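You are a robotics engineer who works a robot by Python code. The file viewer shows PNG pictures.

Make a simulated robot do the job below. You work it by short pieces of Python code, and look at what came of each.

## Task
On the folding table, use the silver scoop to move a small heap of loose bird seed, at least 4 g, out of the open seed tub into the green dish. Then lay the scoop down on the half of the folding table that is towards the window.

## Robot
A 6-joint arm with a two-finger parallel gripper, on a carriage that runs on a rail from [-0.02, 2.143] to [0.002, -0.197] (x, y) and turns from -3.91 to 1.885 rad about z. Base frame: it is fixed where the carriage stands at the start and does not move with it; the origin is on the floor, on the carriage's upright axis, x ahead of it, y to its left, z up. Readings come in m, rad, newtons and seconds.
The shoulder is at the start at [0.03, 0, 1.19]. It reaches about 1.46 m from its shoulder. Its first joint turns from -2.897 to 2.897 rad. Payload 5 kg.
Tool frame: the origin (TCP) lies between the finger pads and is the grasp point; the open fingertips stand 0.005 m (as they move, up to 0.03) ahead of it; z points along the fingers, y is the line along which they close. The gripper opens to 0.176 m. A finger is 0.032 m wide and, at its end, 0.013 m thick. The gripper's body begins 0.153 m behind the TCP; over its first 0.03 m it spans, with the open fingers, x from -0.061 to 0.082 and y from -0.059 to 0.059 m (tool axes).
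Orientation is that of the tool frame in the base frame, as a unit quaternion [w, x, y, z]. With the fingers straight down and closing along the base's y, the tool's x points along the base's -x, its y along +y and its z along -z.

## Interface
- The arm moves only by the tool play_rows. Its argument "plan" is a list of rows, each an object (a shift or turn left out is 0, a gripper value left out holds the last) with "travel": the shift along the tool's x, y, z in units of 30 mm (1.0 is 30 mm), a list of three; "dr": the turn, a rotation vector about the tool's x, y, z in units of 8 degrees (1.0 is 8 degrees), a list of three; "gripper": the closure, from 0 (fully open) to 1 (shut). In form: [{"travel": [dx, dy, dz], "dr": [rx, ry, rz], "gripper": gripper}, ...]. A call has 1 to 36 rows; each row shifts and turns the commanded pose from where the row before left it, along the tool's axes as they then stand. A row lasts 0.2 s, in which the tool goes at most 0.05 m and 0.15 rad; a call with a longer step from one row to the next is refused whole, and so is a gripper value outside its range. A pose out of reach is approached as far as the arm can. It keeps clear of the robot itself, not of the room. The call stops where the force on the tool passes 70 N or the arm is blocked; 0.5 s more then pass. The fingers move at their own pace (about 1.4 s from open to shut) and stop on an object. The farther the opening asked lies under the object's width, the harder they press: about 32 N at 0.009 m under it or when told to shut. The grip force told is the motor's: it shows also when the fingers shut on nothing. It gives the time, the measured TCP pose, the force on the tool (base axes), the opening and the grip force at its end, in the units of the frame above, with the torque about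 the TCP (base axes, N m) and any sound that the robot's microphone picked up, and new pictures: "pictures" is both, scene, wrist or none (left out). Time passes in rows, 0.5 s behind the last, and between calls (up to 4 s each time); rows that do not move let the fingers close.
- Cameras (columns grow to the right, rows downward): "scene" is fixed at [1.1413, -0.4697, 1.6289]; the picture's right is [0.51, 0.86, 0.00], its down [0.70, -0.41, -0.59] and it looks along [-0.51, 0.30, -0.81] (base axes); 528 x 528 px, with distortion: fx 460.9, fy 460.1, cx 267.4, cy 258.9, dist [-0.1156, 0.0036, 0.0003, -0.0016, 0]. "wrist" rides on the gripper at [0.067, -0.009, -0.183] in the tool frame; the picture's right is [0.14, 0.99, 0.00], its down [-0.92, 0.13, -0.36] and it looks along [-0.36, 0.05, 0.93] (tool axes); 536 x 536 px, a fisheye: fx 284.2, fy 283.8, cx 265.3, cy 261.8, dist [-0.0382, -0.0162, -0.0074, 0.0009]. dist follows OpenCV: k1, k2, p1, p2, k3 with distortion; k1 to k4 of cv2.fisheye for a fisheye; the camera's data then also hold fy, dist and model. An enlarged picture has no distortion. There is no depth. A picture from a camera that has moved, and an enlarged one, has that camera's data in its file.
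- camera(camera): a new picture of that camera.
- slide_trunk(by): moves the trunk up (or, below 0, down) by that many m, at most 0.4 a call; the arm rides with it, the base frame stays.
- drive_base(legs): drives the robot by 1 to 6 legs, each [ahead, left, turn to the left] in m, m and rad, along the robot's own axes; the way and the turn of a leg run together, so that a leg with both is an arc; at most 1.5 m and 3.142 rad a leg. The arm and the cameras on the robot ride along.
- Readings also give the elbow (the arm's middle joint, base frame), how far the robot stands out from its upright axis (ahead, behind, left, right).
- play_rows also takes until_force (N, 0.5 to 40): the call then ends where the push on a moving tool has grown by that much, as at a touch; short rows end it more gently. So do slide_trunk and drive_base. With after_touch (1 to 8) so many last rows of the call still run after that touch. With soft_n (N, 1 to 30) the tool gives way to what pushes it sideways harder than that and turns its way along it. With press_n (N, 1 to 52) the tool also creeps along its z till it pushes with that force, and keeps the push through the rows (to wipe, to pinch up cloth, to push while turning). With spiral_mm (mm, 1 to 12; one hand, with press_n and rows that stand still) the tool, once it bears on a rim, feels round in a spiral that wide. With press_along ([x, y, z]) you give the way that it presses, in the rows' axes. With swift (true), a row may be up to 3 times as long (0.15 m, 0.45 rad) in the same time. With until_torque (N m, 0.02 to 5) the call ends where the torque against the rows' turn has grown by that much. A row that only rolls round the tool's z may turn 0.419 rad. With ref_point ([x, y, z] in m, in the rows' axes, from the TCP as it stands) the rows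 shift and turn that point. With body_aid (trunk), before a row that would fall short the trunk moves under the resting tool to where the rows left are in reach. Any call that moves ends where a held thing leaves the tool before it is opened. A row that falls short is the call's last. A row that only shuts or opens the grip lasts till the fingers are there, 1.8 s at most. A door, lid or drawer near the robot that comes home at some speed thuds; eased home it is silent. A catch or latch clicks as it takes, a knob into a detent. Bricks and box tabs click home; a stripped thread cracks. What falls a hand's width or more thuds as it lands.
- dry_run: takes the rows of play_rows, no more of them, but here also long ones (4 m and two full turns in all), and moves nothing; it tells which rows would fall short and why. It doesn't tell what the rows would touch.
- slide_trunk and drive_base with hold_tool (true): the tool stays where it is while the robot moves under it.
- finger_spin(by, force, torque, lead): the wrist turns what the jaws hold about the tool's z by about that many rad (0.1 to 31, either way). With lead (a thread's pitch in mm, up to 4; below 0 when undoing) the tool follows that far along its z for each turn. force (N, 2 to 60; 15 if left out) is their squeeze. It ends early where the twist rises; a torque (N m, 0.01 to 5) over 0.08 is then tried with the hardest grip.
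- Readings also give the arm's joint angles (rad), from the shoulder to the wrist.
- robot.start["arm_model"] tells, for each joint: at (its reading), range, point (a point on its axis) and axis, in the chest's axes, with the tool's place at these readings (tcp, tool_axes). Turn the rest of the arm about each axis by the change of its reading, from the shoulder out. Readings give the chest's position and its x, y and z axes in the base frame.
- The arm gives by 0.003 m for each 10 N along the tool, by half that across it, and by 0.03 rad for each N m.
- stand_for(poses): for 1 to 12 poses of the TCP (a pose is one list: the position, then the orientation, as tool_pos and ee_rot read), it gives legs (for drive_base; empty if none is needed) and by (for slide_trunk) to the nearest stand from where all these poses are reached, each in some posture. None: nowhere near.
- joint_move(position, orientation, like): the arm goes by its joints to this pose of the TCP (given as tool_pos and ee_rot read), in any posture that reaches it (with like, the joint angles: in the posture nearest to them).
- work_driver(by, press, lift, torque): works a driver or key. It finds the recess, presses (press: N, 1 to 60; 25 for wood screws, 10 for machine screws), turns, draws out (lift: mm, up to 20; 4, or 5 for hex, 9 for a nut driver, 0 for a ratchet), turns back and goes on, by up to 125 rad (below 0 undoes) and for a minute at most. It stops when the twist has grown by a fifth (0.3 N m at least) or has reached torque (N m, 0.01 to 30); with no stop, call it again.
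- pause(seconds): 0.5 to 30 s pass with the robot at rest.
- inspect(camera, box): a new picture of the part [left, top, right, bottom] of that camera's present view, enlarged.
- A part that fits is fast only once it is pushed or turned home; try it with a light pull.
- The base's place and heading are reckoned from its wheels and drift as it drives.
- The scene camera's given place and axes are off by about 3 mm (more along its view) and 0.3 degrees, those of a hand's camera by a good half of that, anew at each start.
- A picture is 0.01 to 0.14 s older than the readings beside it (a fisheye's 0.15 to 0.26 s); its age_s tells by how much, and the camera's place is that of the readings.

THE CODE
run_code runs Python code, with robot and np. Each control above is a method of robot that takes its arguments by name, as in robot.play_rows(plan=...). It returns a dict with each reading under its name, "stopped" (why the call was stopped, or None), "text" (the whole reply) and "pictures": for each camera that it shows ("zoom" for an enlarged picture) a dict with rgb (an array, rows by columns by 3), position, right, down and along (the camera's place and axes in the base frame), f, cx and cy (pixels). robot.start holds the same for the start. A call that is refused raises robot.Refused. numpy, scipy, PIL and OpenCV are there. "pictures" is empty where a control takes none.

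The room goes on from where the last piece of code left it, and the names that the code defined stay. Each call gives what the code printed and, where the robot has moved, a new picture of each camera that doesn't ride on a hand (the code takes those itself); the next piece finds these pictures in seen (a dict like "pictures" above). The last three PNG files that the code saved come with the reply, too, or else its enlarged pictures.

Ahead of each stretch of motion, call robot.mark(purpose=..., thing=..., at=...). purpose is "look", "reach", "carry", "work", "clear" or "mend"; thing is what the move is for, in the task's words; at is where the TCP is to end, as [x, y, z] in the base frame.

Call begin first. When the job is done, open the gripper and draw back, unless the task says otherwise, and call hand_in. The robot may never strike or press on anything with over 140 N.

Request:
begin()

```text
The code runs in /workdir/runs/start0.
time_s: 0.0
tool_pos: [0.5564, -0.4692, 0.9865]
ee_rot: [0.0, 0.0, 1.0, 0.0]
wrist_force: [-0.3, -0.7, -0.3]
torque: [0.01, 0.0, 0.03]
opening: 0.1761
finger_force: 0.0
joint angles: [0.728, 0.621, 0.0, 1.955, 0.0, 0.565, -0.728]
elbow: [0.3398, -0.2749, 1.692]
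trunk travel left (down, up): [-0.157, 0.193]
robot x, y, heading: [-0.0025, 0.003, 0.005]
stands out: [0.628, 0.247, 2.374, 0.589]
chest position: [0.0001, 0.0, 1.1901]
chest axes: [[1.0, 0.0, 0.0], [0.0, 1.0, 0.0], [0.0, 0.0, 1.0]]
at 0 s; pictures: scene
```

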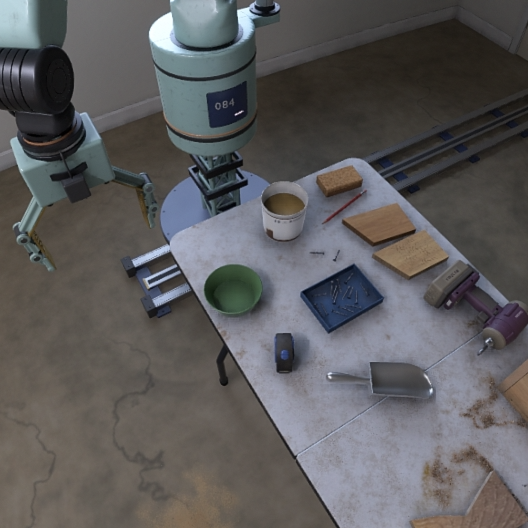

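```python
import numpy as np, cv2, json
from PIL import Image
print(robot.start.keys())
for k,v in robot.start.items():
    if k not in('pictures','text'): print(k,v)
p=robot.start['pictures']['scene']
print({k:v for k,v in p.items() if k!='rgb'})
r=robot.camera(camera='wrist'); w=r['pictures']['wrist']; print(r['text']); print({k:v for k,v in w.items() if k!='rgb'})
Image.fromarray(w['rgb']).resize((1072,1072),Image.LANCZOS).save('w0.png')
Image.fromarray(p['rgb']).resize((1056,1056),Image.LANCZOS).save('s0.png')
```

```text
dict_keys(['stopped', 'text', 'time_s', 'tool_pos', 'ee_rot', 'wrist_force', 'torque', 'opening', 'finger_force', 'joint angles', 'elbow', 'trunk travel left (down, up)', 'robot x, y, heading', 'stands out', 'chest position', 'chest axes', 'pictures', 'arm_model'])
stopped None
time_s 0.0
tool_pos [0.5564, -0.4692, 0.9865]
ee_rot [0.0, 0.0, 1.0, 0.0]
wrist_force [-0.3, -0.7, -0.3]
torque [0.01, 0.0, 0.03]
opening 0.1761
finger_force 0.0
joint angles [0.728, 0.621, 0.0, 1.955, 0.0, 0.565, -0.728]
elbow [0.3398, -0.2749, 1.692]
trunk travel left (down, up) [-0.157, 0.193]
robot x, y, heading [-0.0025, 0.003, 0.005]
stands out [0.628, 0.247, 2.374, 0.589]
chest position [0.0001, 0.0, 1.1901]
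chest axes [[1.0, 0.0, 0.0], [0.0, 1.0, 0.0], [0.0, 0.0, 1.0]]
arm_model {'at': [0.7285, 0.62186, 0.0, 1.95477, 0.0, 0.56496, -0.7285], 'range': [[-2.86234, 2.86234], [-1.46608, 2.05949], [0.0, 0.0], [0.03491, 2.56563], [-2.86234, 2.86234], [-2.00713, 2.00713], [-3.00197, 3.00197]], 'point': [[0.03, 0.0, -0.178], [0.03, 0.0, 0.0], [0.1147, -0.0756, 0.1584], [0.3397, -0.2763, 0.5018], [0.4282, -0.3553, 0.3987], [0.556, -0.4693, 0.1286], [0.556, -0.4693, 0.0586]], 'axis': [[0.0, 0.0, -1.0], [0.6658, 0.7461, 0.0], [0.0, 0.0, 0.0], [0.6658, 0.7461, 0.0], [0.3995, -0.3565, -0.8446], [0.6657, 0.7462, 0.0], [0.0, -0.0001, -1.0]], 'slides': [False, False, False, False, False, False, False], 'tcp': [0.556, -0.4693, -0.2044], 'tool_axes': [[-1.0, -0.0001, 0.0], [-0.0001, 1.0, -0.0001], [0.0, -0.0001, -1.0]]}
{'position': array([ 1.1413, -0.4697,  1.6289]), 'right': array([0.5076, 0.8616, 0.    ]), 'down': array([ 0.6963, -0.4102, -0.589 ]), 'along': array([-0.5075,  0.299 , -0.8081]), 'f': 460.9, 'cx': 267.4, 'cy': 258.9, 'fy': 460.1, 'dist': array([-0.1156,  0.0036,  0.0003, -0.0016,  0.    ]), 'model': 'radial', 'age_s': 0.093}
taken
{'position': array([ 0.4888, -0.4793,  1.1702]), 'right': array([-0.1379,  0.9905, -0.001 ]), 'down': array([0.9236, 0.1289, 0.361 ]), 'along': array([ 0.3577,  0.0489, -0.9325]), 'f': 284.2, 'cx': 265.3, 'cy': 261.8, 'fy': 283.8, 'dist': array([-0.0382, -0.0162, -0.0074,  0.0009]), 'model': 'fisheye', 'age_s': 0.219}
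at 0 s; pictures: w0.png, s0.png
```

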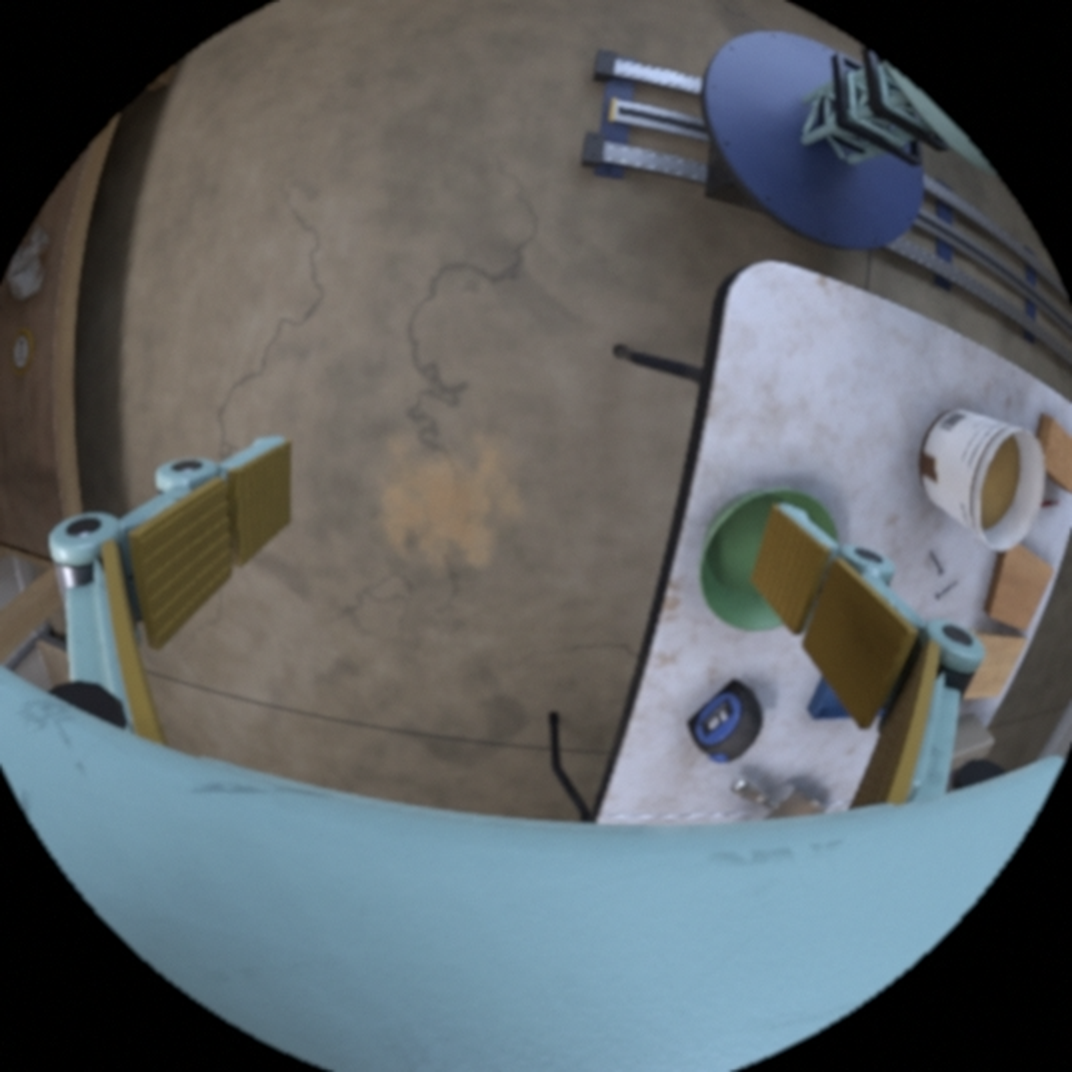

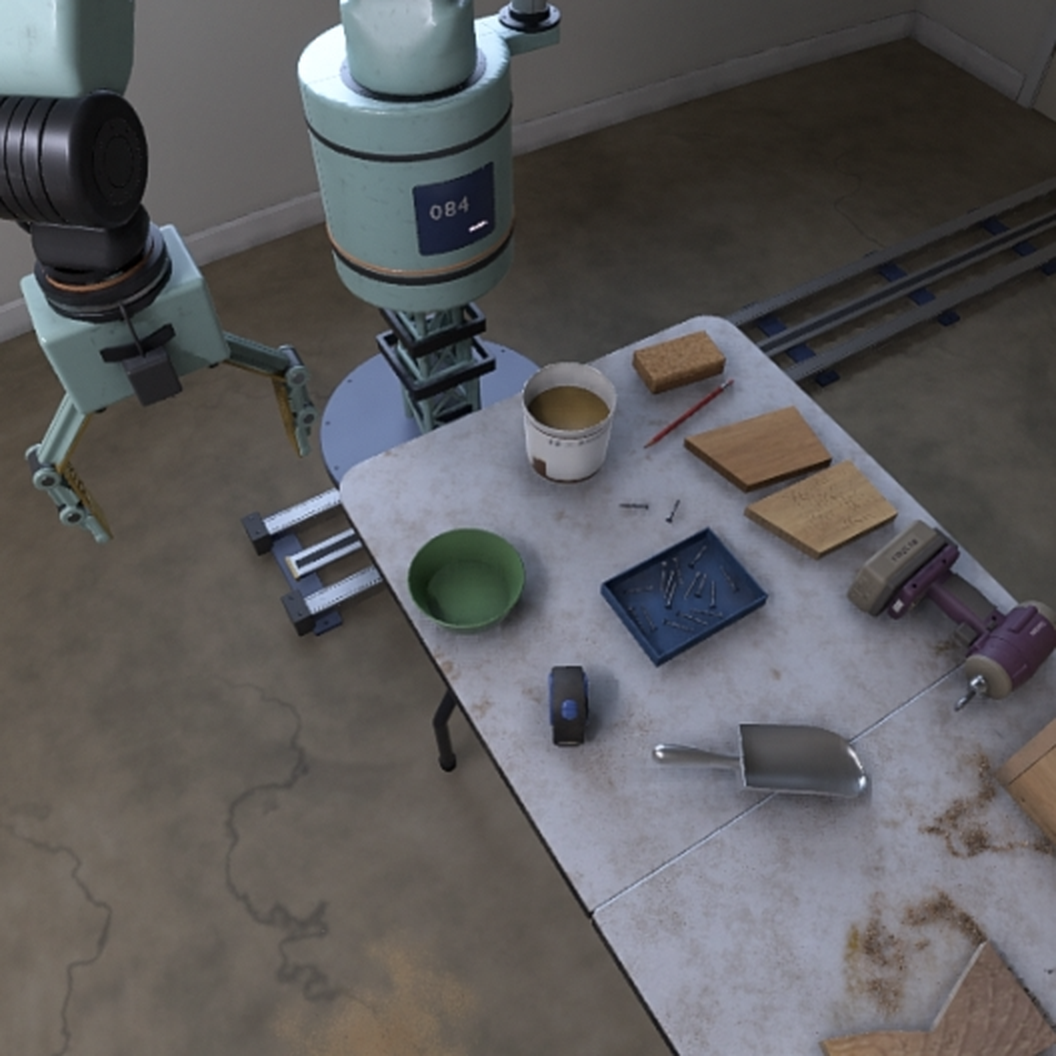

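```python
Z={}
for n,b in dict(scoop=[315,325,445,435],tub=[245,170,325,250],dish=[193,250,273,330]).items():
    r=robot.inspect(camera='scene',box=b); z=r['pictures']['zoom']; Z[n]=z
    print(n,z['rgb'].shape,{k:v for k,v in z.items() if k!='rgb'})
    Image.fromarray(z['rgb']).resize((z['rgb'].shape[1]*2,z['rgb'].shape[0]*2),Image.LANCZOS).save(n+'.png')
```

```text
scoop (528, 528, 3) {'position': array([ 1.1413, -0.4697,  1.6289]), 'right': array([0.5076, 0.8616, 0.    ]), 'down': array([ 0.6963, -0.4102, -0.589 ]), 'along': array([-0.5075,  0.299 , -0.8081]), 'f': 1776.8, 'cx': -184.3, 'cy': -217.4, 'age_s': 0.093}
tub (528, 528, 3) {'position': array([ 1.1413, -0.4697,  1.6289]), 'right': array([0.5076, 0.8616, 0.    ]), 'down': array([ 0.6963, -0.4102, -0.589 ]), 'along': array([-0.5075,  0.299 , -0.8081]), 'f': 3014.7, 'cx': 147.5, 'cy': 586.1, 'age_s': 0.093}
dish (528, 528, 3) {'position': array([ 1.1413, -0.4697,  1.6289]), 'right': array([0.5076, 0.8616, 0.    ]), 'down': array([ 0.6963, -0.4102, -0.589 ]), 'along': array([-0.5075,  0.299 , -0.8081]), 'f': 3025.0, 'cx': 490.9, 'cy': 58.3, 'age_s': 0.093}
at 0 s; pictures: scoop.png, tub.png, dish.png
```

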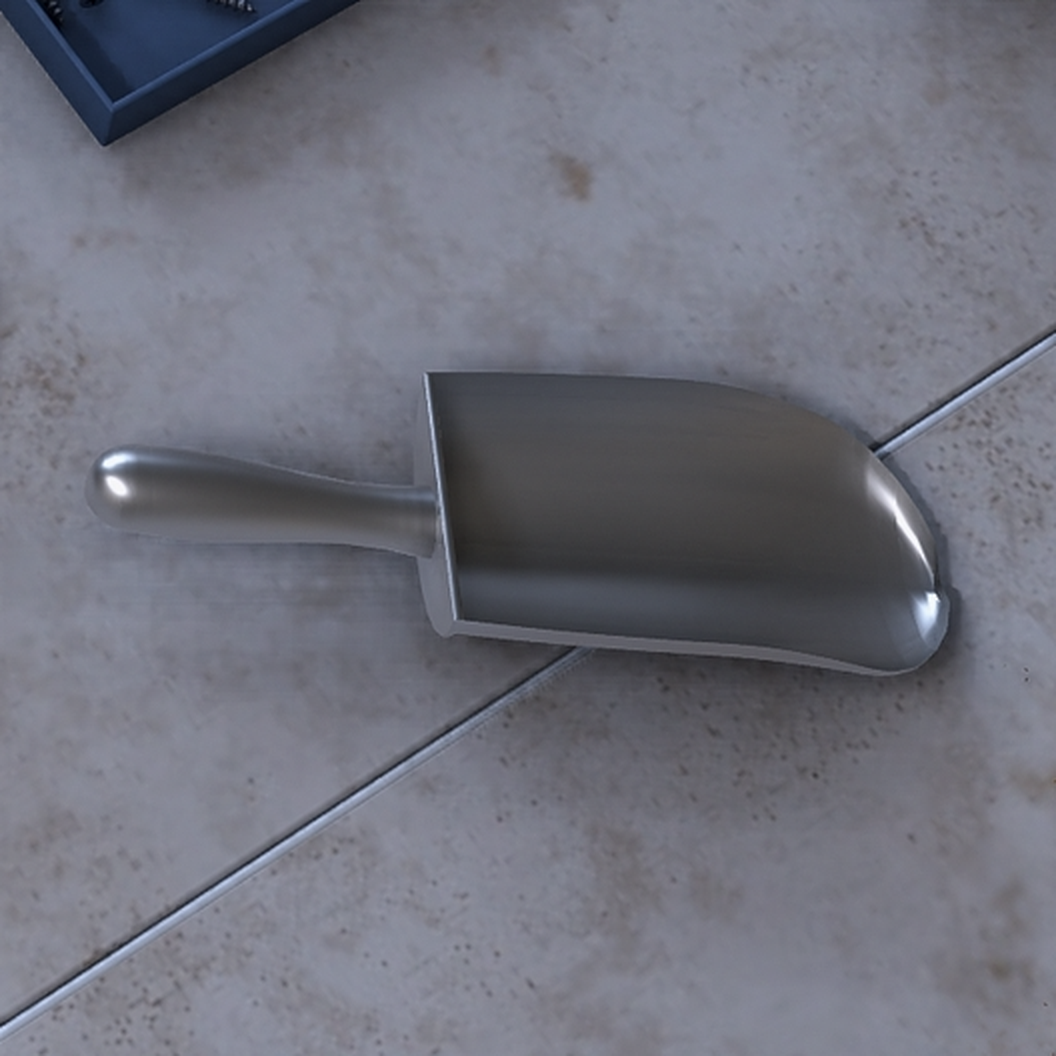

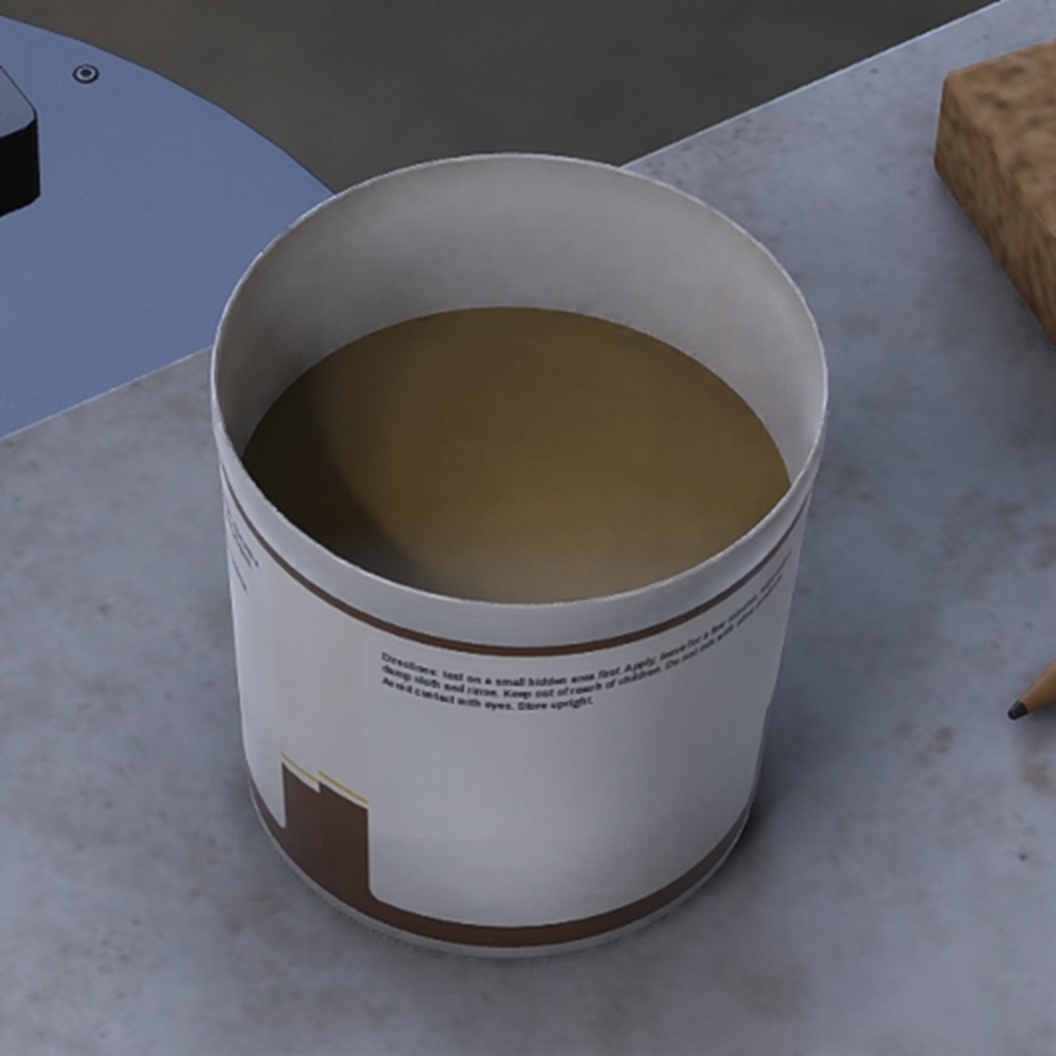

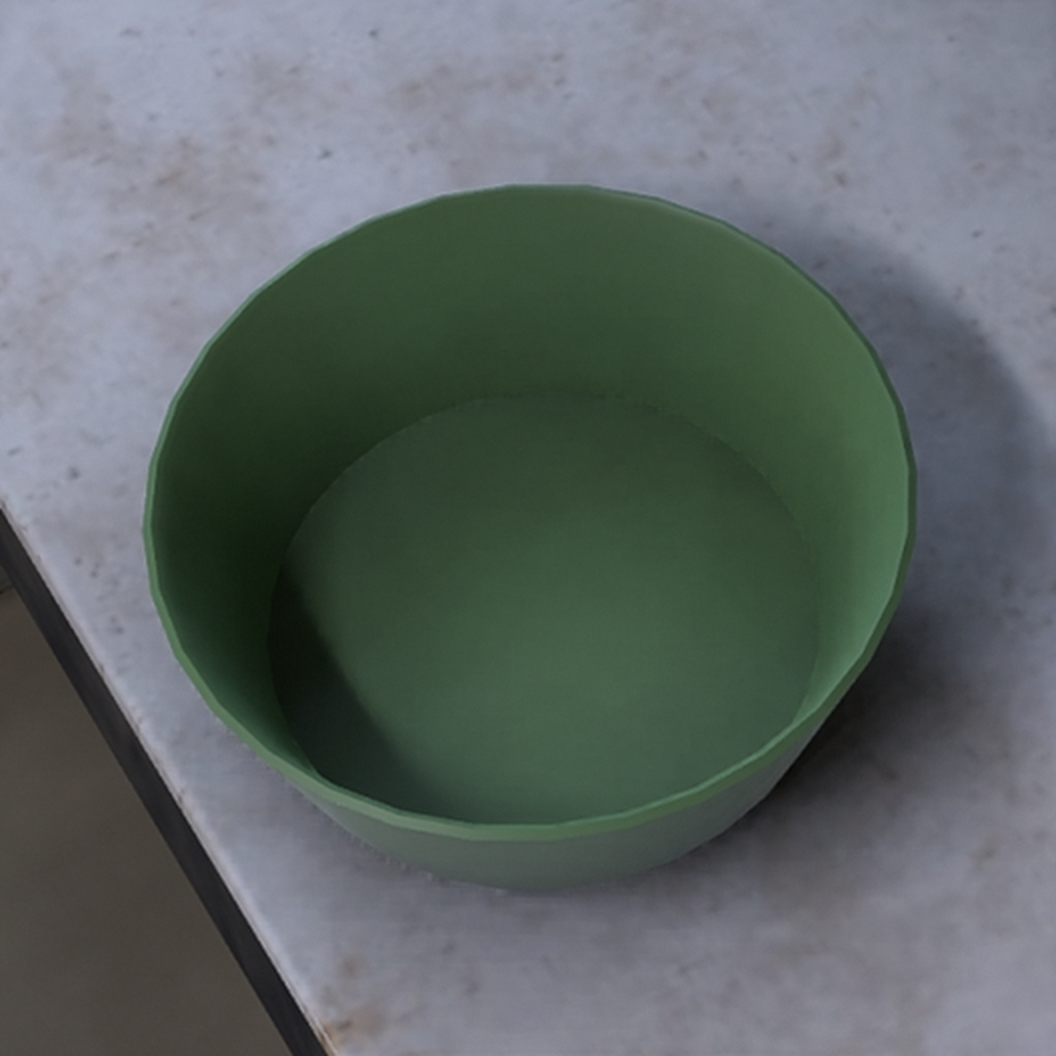

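```python
from scipy.spatial.transform import Rotation as Rot
def ray(c,u,v):
    f=c['f'];fy=c.get('fy',f)
    K=np.array([[f,0,c['cx']],[0,fy,c['cy']],[0,0,1.]])
    pt=np.array([[[u,v]]],float)
    m=c.get('model')
    if m=='fisheye': x,y=cv2.fisheye.undistortPoints(pt,K,np.array(c['dist'],float))[0,0]
    elif m=='radial': x,y=cv2.undistortPointsIter(pt,K,np.array(c['dist'],float),None,None,(3,100,1e-9))[0,0]
    else: x,y=(u-c['cx'])/f,(v-c['cy'])/fy
    d=x*np.array(c['right'])+y*np.array(c['down'])+np.array(c['along'])
    return np.array(c['position'],float),d/np.linalg.norm(d)
def onz(c,u,v,z):
    o,d=ray(c,u,v); return o+d*(z-o[2])/d[2]
def proj(c,P):
    P=np.atleast_2d(P)-np.array(c['position'])
    X=np.stack([P@c['right'],P@c['down'],P@c['along']],1)
    f=c['f'];fy=c.get('fy',f)
    K=np.array([[f,0,c['cx']],[0,fy,c['cy']],[0,0,1.]])
    m=c.get('model')
    if m=='fisheye': return cv2.fisheye.projectPoints(X[:,None,:].copy(),np.zeros(3),np.zeros(3),K,np.array(c['dist'],float))[0][:,0]
    return cv2.projectPoints(X.copy(),np.zeros(3),np.zeros(3),K,np.array(c['dist'],float) if m else None)[0][:,0]
def tri(*rs):
    A=np.zeros((3,3));b=np.zeros(3)
    for o,d in rs:
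        M=np.eye(3)-np.outer(d,d);A+=M;b+=M@o
    P=np.linalg.solve(A,b)
    return P,[float(np.linalg.norm(np.cross(P-o,d))) for o,d in rs]
def sv(z,n,s=2):
    Image.fromarray(z['rgb']).resize((z['rgb'].shape[1]*s,z['rgb'].shape[0]*s),Image.LANCZOS).save(n+'.png')
def zoom(cam,b,n):
    z=robot.inspect(camera=cam,box=b)['pictures']['zoom']; Z[n]=z; sv(z,n); return z
def r2(c,u,v): # coords in 2x picture
    return ray(c,(u-0.5)/2,(v-0.5)/2)
S0=p; W0=w
zoom('wrist',[445,190,536,310],'wtub')
zoom('wrist',[335,325,425,415],'wscoop')
zoom('wrist',[335,230,435,330],'wdish')
```

```text
at 0 s; pictures: wtub.png, wscoop.png, wdish.png
```

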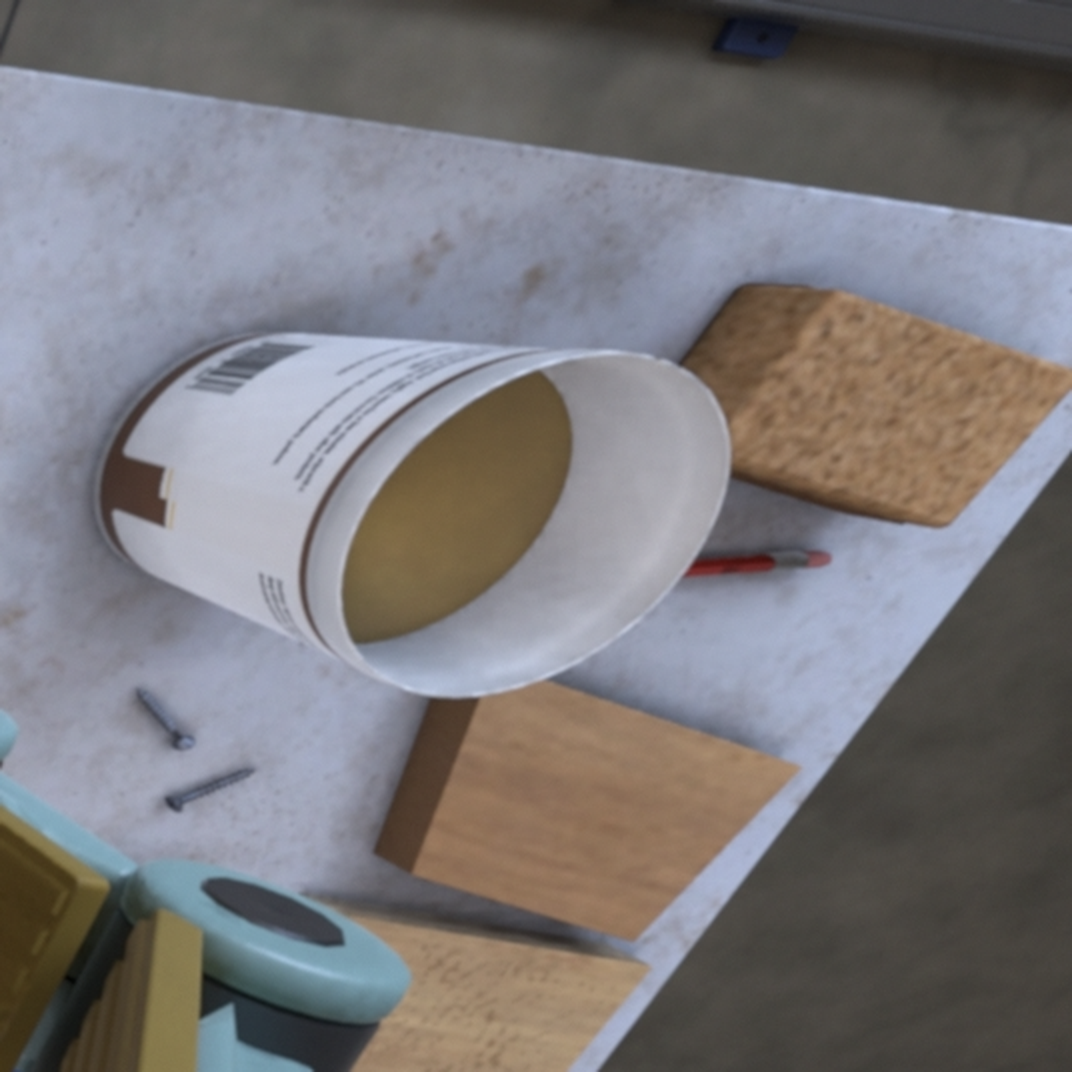

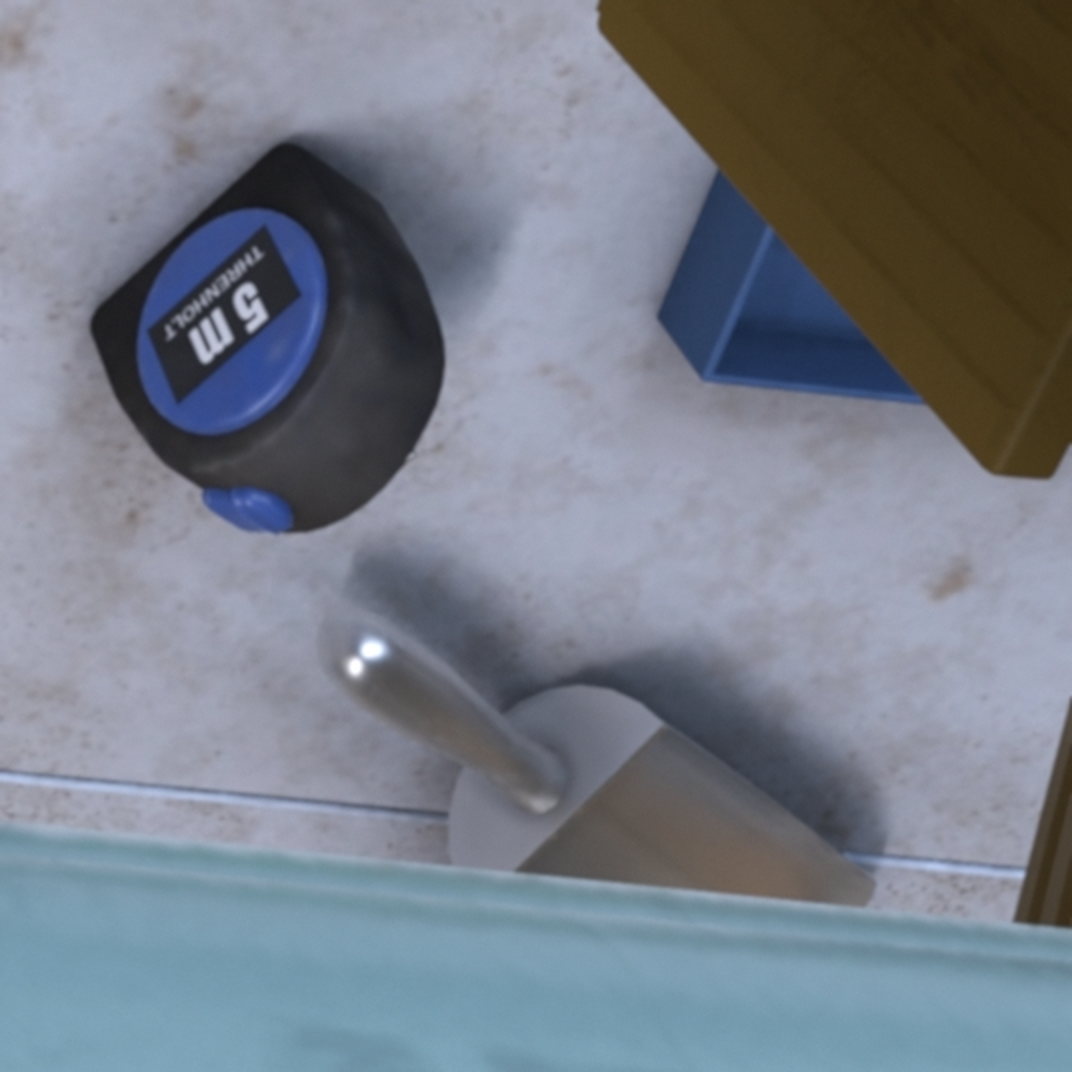

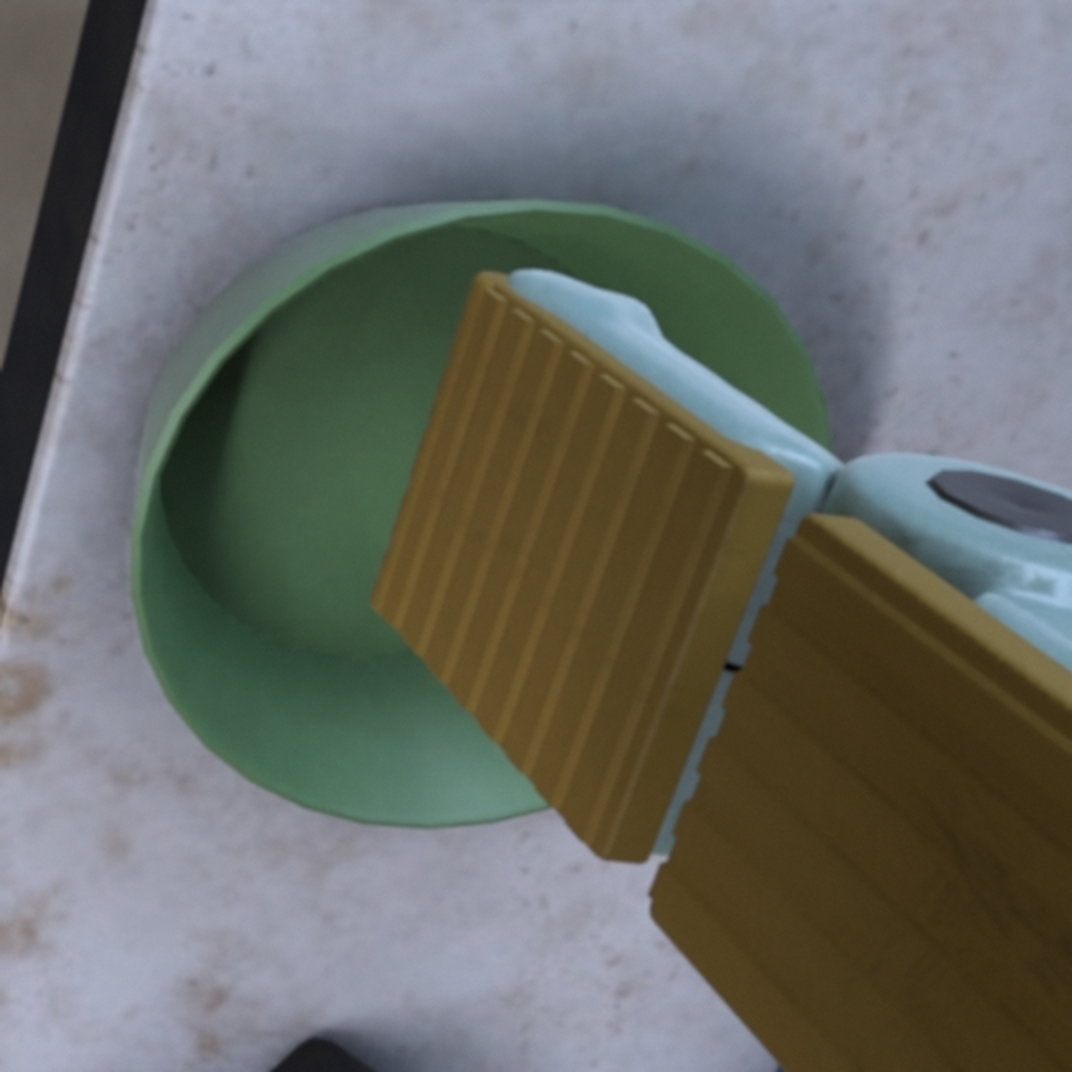

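```python
np.set_printoptions(precision=4,suppress=True)
print('stain',tri(r2(Z['scoop'],574,177),r2(Z['wscoop'],953,578)))
print('tray bottom',tri(r2(Z['scoop'],105,146),r2(Z['wscoop'],659,317)))
print('tray top',tri(r2(Z['scoop'],112,106),r2(Z['wscoop'],706,379)))
print('scoop corner',tri(r2(Z['scoop'],427,373),r2(Z['wscoop'],665,726)))
print('speck',tri(r2(Z['dish'],74,472),r2(Z['wdish'],210,69)))
print('label',tri(r2(Z['tub'],368,806),r2(Z['wtub'],167,527)))
print('label2',tri(r2(Z['tub'],283,762),r2(Z['wtub'],166,467)))
print('handle end ctr',tri(r2(Z['scoop'],130,490),r2(Z['wscoop'],365,645)))
print('handle root',tri(r2(Z['scoop'],434,520),r2(Z['wscoop'],538,780)))
from scipy.optimize import least_squares
def fitcirc(obs,x0,zfix=None):
    def res(x):
        z=x[3] if zfix is None else zfix
        o=[]
        for c,pts in obs:
            for u,v in pts:
                P=onz(c,(u-.5)/2,(v-.5)/2,z); o.append(np.hypot(P[0]-x[0],P[1]-x[1])-x[2])
        return o
    s=least_squares(res,x0); return s.x,np.abs(s.fun).max()
print('tub rim',fitcirc([(Z['tub'],[(211,380),(250,265),(335,194),(510,152),(620,167),(760,245),(828,385),(790,490),(680,574),(520,604),(380,580),(270,505)]),(Z['wtub'],[(342,590),(380,487),(450,420),(540,369),(620,352),(690,372),(731,450),(688,572),(550,680),(460,697),(390,681)])],[.4,.1,.06,.85]))
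print('dish rim',fitcirc([(Z['dish'],[(144,520),(172,398),(250,295),(370,218),(510,184),(600,186),(730,224),(835,298),(900,425),(917,500),(900,595),(825,715),(700,798),(560,838),(400,828),(280,775),(180,665)]),(Z['wdish'],[(132,560),(143,645),(205,745),(305,808),(430,828),(540,811),(828,430),(775,300),(690,235),(610,207),(500,200)])],[.5,-.1,.07,.8]))
print('seed',fitcirc([(Z['tub'],[(245,455),(310,370),(400,322),(510,306),(620,324),(720,382),(790,480)]),(Z['wtub'],[(545,374),(572,440),(550,515),(490,587),(420,629),(362,643)])],[.4,.1,.06,.82]))
```

```text
stain (array([ 0.8953, -0.0258,  0.7448]), [0.0002176441598204889, 0.00021764415982063366])
tray bottom (array([ 0.8229, -0.1314,  0.7458]), [0.00031759873488373936, 0.00031759873488372065])
tray top (array([ 0.822 , -0.1316,  0.7675]), [0.000627944105481374, 0.0006279441054814274])
scoop corner (array([ 0.927 , -0.1074,  0.772 ]), [0.00034097289731399274, 0.00034097289731404006])
speck (array([ 0.5736, -0.3179,  0.7474]), [0.0004849619438390962, 0.00048496194383910996])
label (array([ 0.5481, -0.1054,  0.7851]), [0.001025373210424658, 0.0010253732104245972])
label2 (array([ 0.5275, -0.1112,  0.7798]), [0.0010102237050774896, 0.0010102237050773543])
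handle end ctr (array([ 0.9131, -0.1896,  0.7697]), [0.0002793299506023362, 0.0002793299506023598])
handle root (array([ 0.9574, -0.1275,  0.7654]), [0.00031998261063141583, 0.00031998261063157033])
tub rim (array([-190.8002,  219.1387,  291.3175,    1.2496]), np.float64(0.02715914122148888))
dish rim (array([ 0.5886, -0.157 ,  0.4545,  1.3455]), np.float64(0.02299951431045827))
seed (array([0.1475, 0.1808, 0.8008, 1.2231]), np.float64(0.011933022546566696))
at 0 s; pictures: none, as the robot has not moved
```

```python
TUBR=[(Z['tub'],[(211,380),(250,265),(335,194),(510,152),(620,167),(760,245),(828,385),(790,490),(680,574),(520,604),(380,580),(270,505)]),(Z['wtub'],[(342,590),(380,487),(450,420),(540,369),(620,352),(690,372),(731,450),(688,572),(550,680),(460,697),(390,681)])]
print(onz(Z['tub'],260,190,.86),onz(Z['dish'],265,255,.8))
print('tub rim',fitcirc(TUBR,[.5,-.06,.055,.86]))
print('dish rim',fitcirc([(Z['dish'],[(144,520),(172,398),(250,295),(370,218),(510,184),(600,186),(730,224),(835,298),(900,425),(917,500),(900,595),(825,715),(700,798),(560,838),(400,828),(280,775),(180,665)]),(Z['wdish'],[(132,560),(143,645),(205,745),(305,808),(430,828),(540,811),(828,430),(775,300),(690,235),(610,207),(500,200)])],[.63,-.25,.065,.8]))
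print('seed',fitcirc([(Z['tub'],[(245,455),(310,370),(400,322),(510,306),(620,324),(720,382),(790,480)]),(Z['wtub'],[(545,374),(572,440),(550,515),(490,587),(420,629),(362,643)])],[.5,-.06,.055,.83]))
print('tub base',fitcirc([(Z['tub'],[(255,815),(300,885),(400,940),(520,957),(640,930),(720,870),(752,810)]),(Z['wtub'],[(96,495),(115,425),(170,370),(240,337),(108,545)])],[.5,-.06,.05,.745]))
print('dish floor',fitcirc([(Z['dish'],[(268,630),(300,520),(380,440),(460,403),(560,392),(680,418),(770,487),(820,600),(800,700)]),(Z['wdish'],[(165,510),(200,595),(280,645),(380,657),(480,230),(555,262)])],[.63,-.25,.05,.75]))
TZ=0.745
for n,(u,v) in dict(fold_l=(592,915),fold_r=(960,668),corner1=(340,480),corner2=(715,315),edge=(675,1054),edge_r=(1010,598),tape1=(553,743),tape2=(585,743),tape3=(585,690),tray1=(657,665),tray2=(766,603),tray3=(708,540),tray4=(603,598),wood=(985,945),wood2=(1002,785),drill=(960,712),b2=(820,558),screw=(672,520),screw2=(622,507)).items():
    print(n,onz(S0,u/2,v/2,TZ))
for n,(u,v,z) in dict(c1=(427,373,.772),c2=(458,620,.772),tip=(945,580,.747),tip2=(910,672,.755),tip3=(860,440,.755),hend=(85,490,.770)).items(): print(n,onz(Z['scoop'],u/2,v/2,z))
```

```text
[ 0.5309 -0.0645  0.86  ] [ 0.6515 -0.266   0.8   ]
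tub rim (array([ 0.5245, -0.0611,  0.0541,  0.8535]), np.float64(0.0021263300400761534))
dish rim (array([ 0.6427, -0.2625,  0.0635,  0.7882]), np.float64(0.001209327074286469))
seed (array([ 0.5237, -0.0605,  0.0517,  0.8151]), np.float64(0.0020834920267296664))
tub base (array([ 0.5252, -0.0618,  0.0488,  0.75  ]), np.float64(0.0013752088079435273))
dish floor (array([ 0.6431, -0.2627,  0.0467,  0.751 ]), np.float64(0.0008243152793899131))
fold_l [ 1.0026 -0.3267  0.745 ]
fold_r [0.9966 0.1542 0.745 ]
corner1 [ 0.415  -0.3196  0.745 ]
corner2 [0.407  0.2627 0.745 ]
edge [ 1.1404 -0.3285  0.745 ]
edge_r [0.9636 0.2721 0.745 ]
tape1 [ 0.8392 -0.2702  0.745 ]
tape2 [ 0.8558 -0.2423  0.745 ]
tape3 [ 0.8057 -0.2108  0.745 ]
tray1 [ 0.8203 -0.1291  0.745 ]
tray2 [0.8198 0.0207 0.745 ]
tray3 [0.717  0.0159 0.745 ]
tray4 [ 0.7206 -0.1334  0.745 ]
wood [ 1.222  -0.0314  0.745 ]
wood2 [1.1175 0.0962 0.745 ]
drill [1.0344 0.1163 0.745 ]
b2 [0.8048 0.1141 0.745 ]
screw [ 0.6717 -0.0038  0.745 ]
screw2 [ 0.6254 -0.0444  0.745 ]
c1 [ 0.927  -0.1071  0.772 ]
c2 [ 0.982  -0.1405  0.772 ]
tip [ 1.032  -0.0177  0.747 ]
tip2 [ 1.0461 -0.0456  0.755 ]
tip3 [ 0.994 -0.015  0.755]
hend [ 0.9077 -0.1997  0.77  ]
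at 0 s; pictures: none, as the robot has not moved
```

```python
zoom('scene',[0,0,264,180],'a')
zoom('scene',[264,0,528,180],'b')
zoom('wrist',[0,230,110,370],'c')
print(onz(S0,20,165,0),onz(S0,270,73,0),onz(S0,457,18,0),onz(S0,515,53,0))
```

```text
[-1.0977 -0.6954  0.    ] [-1.1395  0.8942  0.    ] [-1.1397  2.5977  0.    ] [-0.5588  2.6032  0.    ]
at 0 s; pictures: a.png, b.png, c.png
```

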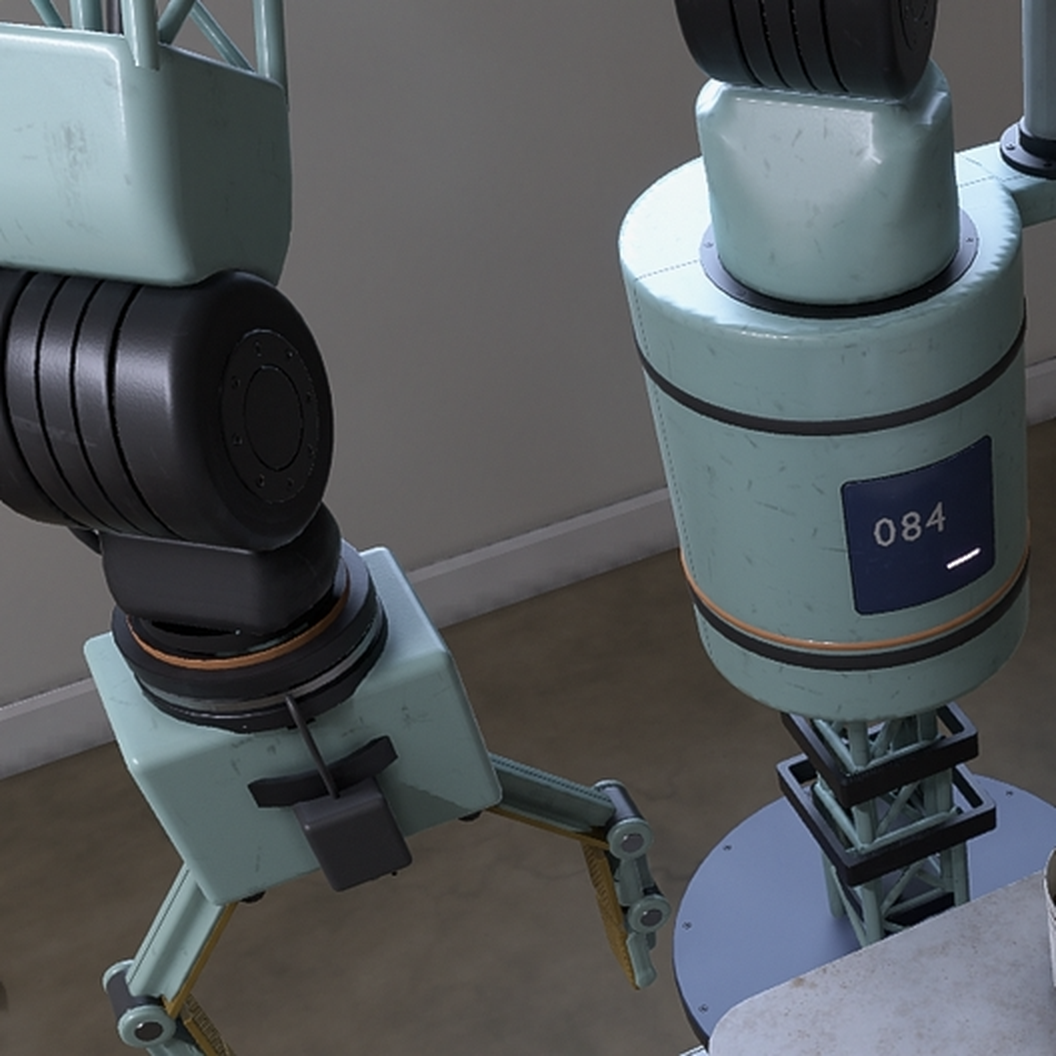

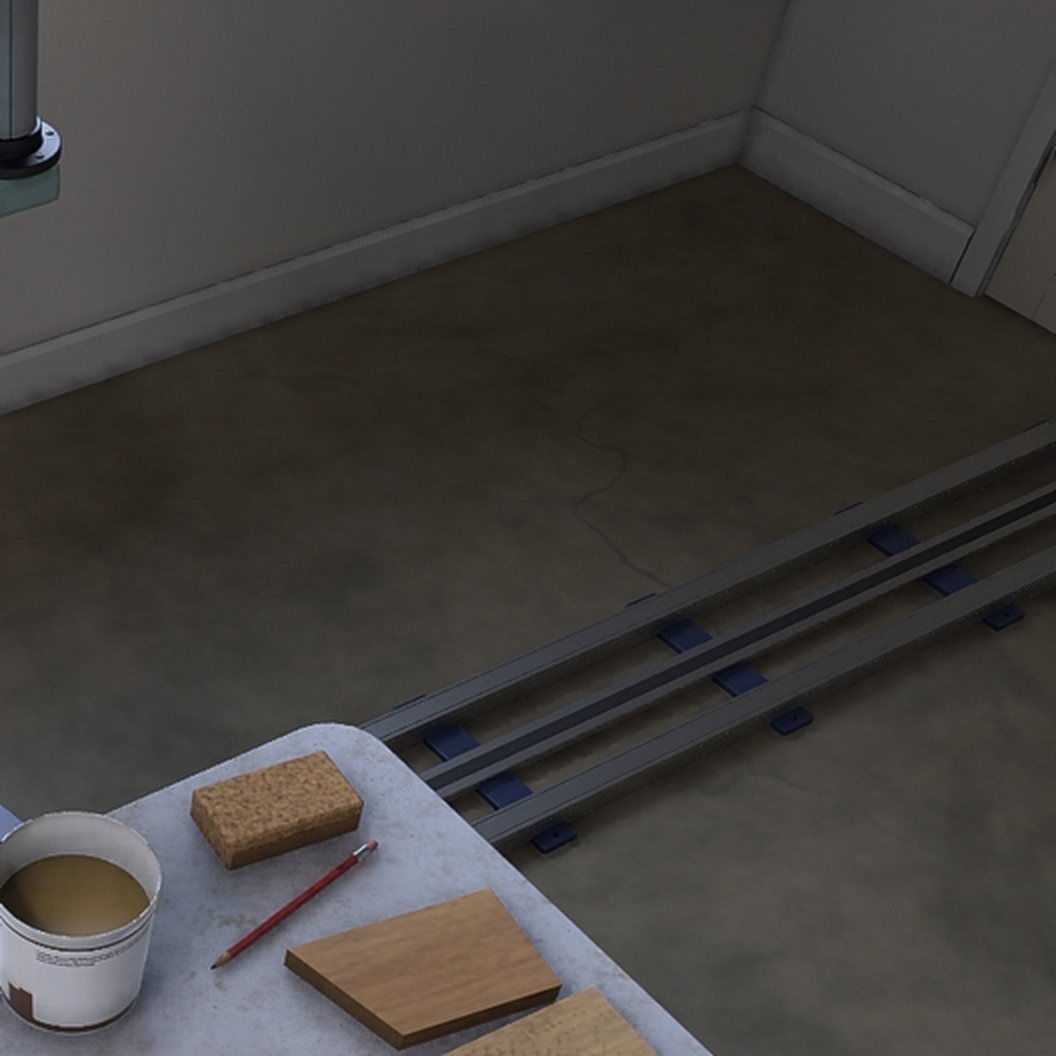

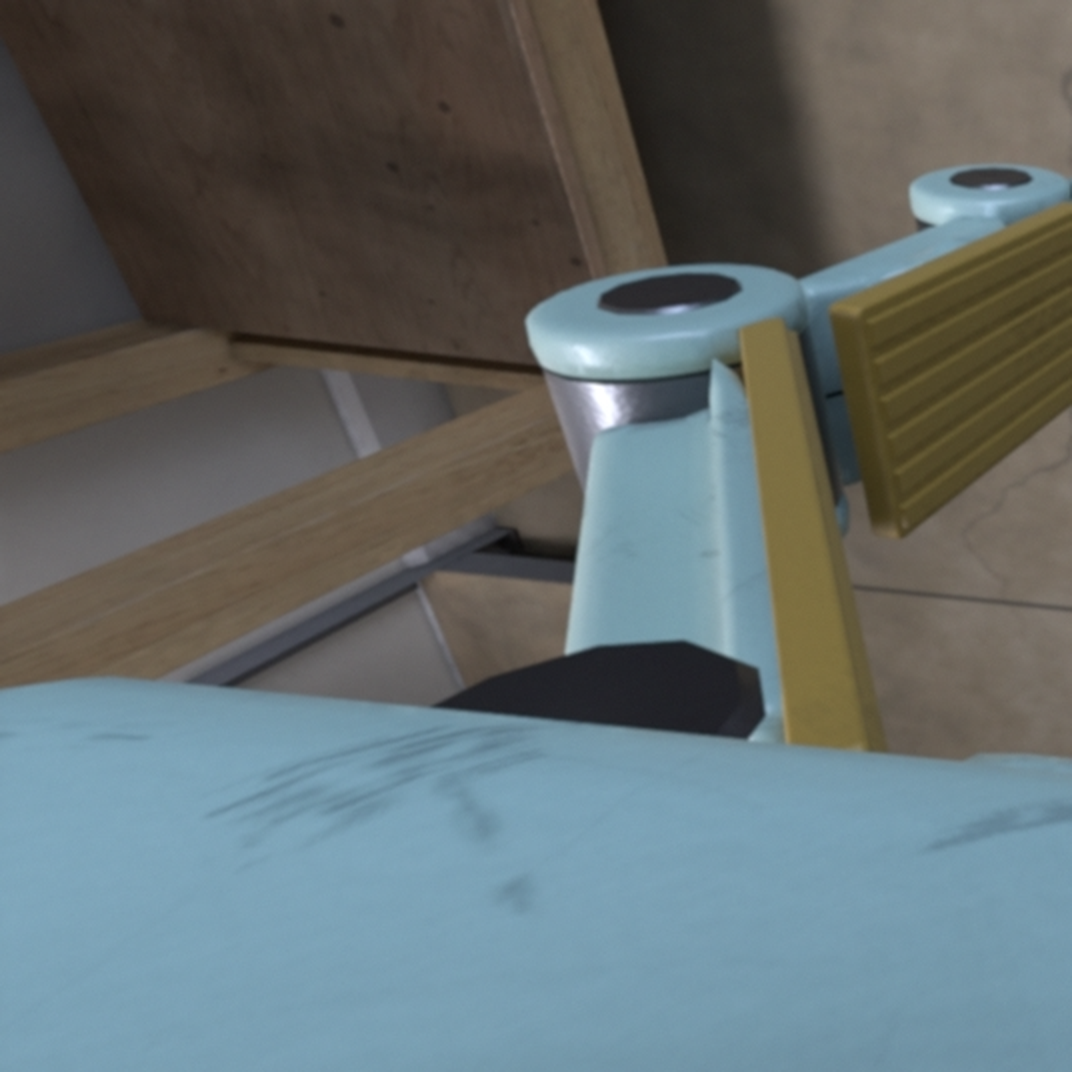

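```python
from scipy.spatial.transform import Slerp
def q2R(q): return Rot.from_quat([q[1],q[2],q[3],q[0]]).as_matrix()
def R2q(R):
    q=Rot.from_matrix(R).as_quat(); return [q[3],q[0],q[1],q[2]]
def toolR(psi,tilt):
    # tool x toward heading psi (deg); fingers point forward by tilt (deg) from straight down
    a,t=np.radians([psi,tilt]); h=np.array([np.cos(a),np.sin(a),0]); up=np.array([0,0,1.])
    z=-up*np.cos(t)+h*np.sin(t); x=h*np.cos(t)+up*np.sin(t)
    return np.stack([x,np.cross(z,x),z],1)
last=robot.start
def cur(): return np.array(last['tool_pos']),q2R(last['ee_rot'])
def mkrows(poses,grips=None,start=None):
    p,R=cur() if start is None else start; rows=[]
    for i,(p2,R2) in enumerate(poses):
        row=dict(travel=[float(v) for v in R.T@(p2-p)/0.03],dr=[float(v) for v in np.degrees(Rot.from_matrix(R.T@R2).as_rotvec())/8])
        if grips is not None and grips[i] is not None: row['gripper']=float(grips[i])
        rows.append(row); p,R=p2,R2
    return rows
def stats(rows): return len(rows),max(np.linalg.norm(r.get('travel',[0]))*.03 for r in rows),max(np.radians(np.linalg.norm(r.get('dr',[0]))*8) for r in rows)
def ease(n):
    t=np.arange(1,n+1)/n; return 3*t**2-2*t**3
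def bez(P,s):
    P=[np.array(q,float) for q in P]
    while len(P)>1: P=[a*(1-s)+b*s for a,b in zip(P[:-1],P[1:])]
    return P[0]
def slerp(Ra,Rb,s): return Ra@Rot.from_rotvec(s*Rot.from_matrix(Ra.T@Rb).as_rotvec()).as_matrix()
def play(rows,**k):
    global last
    last=robot.play_rows(plan=rows,**k); print(last['text']); return last
AM=robot.start['arm_model']
def fk(q,chest=np.array([0,0,1.1901])):
    p=np.array(AM['tcp']);R=np.array(AM['tool_axes']).T
    for i in range(6,-1,-1):
        if i==2: continue
        Q=Rot.from_rotvec(np.array(AM['axis'][i])*(q[i]-AM['at'][i])).as_matrix();o=np.array(AM['point'][i])
        p=o+Q@(p-o);R=Q@R
    return p+chest,R
def ik(p,R,q0):
    def f(q):
        a,B=fk(q);return np.r_[a-p,0.3*Rot.from_matrix(B@R.T).as_rotvec(),q[2]]
    s=least_squares(f,q0);return s.x,np.abs(s.fun).max()
hend=np.array([0.9077,-0.1997,0.770]); h=np.array([np.cos(np.radians(55.7)),np.sin(np.radians(55.7)),0])
Rg=toolR(55.7,15); G=hend+h*0.03; G[2]=0.769
pre=G-Rg[:,2]*0.10
p0,R0=cur(); n=24
poses=[(bez([p0,[0.75,-0.38,0.99],pre-Rg[:,2]*0.09,pre],s),slerp(R0,Rg,s)) for s in ease(n)]
rows=mkrows(poses,[0.66*s for s in ease(n)]); print(stats(rows),pre)
q=np.array(AM['at'])
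for P,R in poses[::4]+[poses[-1]]:
    q,e=ik(P,R,q);print(q,e)
print(robot.dry_run(plan=rows)['text'])
```

```text
(24, np.float64(0.034288941157883744), np.float64(0.1358394421619961)) [ 0.91   -0.1963  0.8656]
[ 0.7241  0.6228 -0.      1.9496  0.0012  0.5708 -0.7141] 1.618823963767113e-10
[ 0.6461  0.6601 -0.      1.8617  0.0316  0.6505 -0.4298] 4.476595205638034e-10
[0.5221 0.7365 0.     1.7104 0.1138 0.7598 0.0753] 6.661338147750939e-16
[0.4105 0.825  0.     1.5782 0.2275 0.8002 0.6405] 9.012351303241103e-09
[0.3407 0.8948 0.     1.5264 0.3362 0.7415 1.1279] 1.5112863183119885e-09
[ 0.3144  0.9348 -0.      1.5376  0.417   0.6507  1.4297] 2.443230831225334e-11
[ 0.3112  0.9446 -0.      1.5467  0.4407  0.6212  1.5016] 1.1657341758564144e-15
every row is in reach
at 0 s; pictures: scene
```

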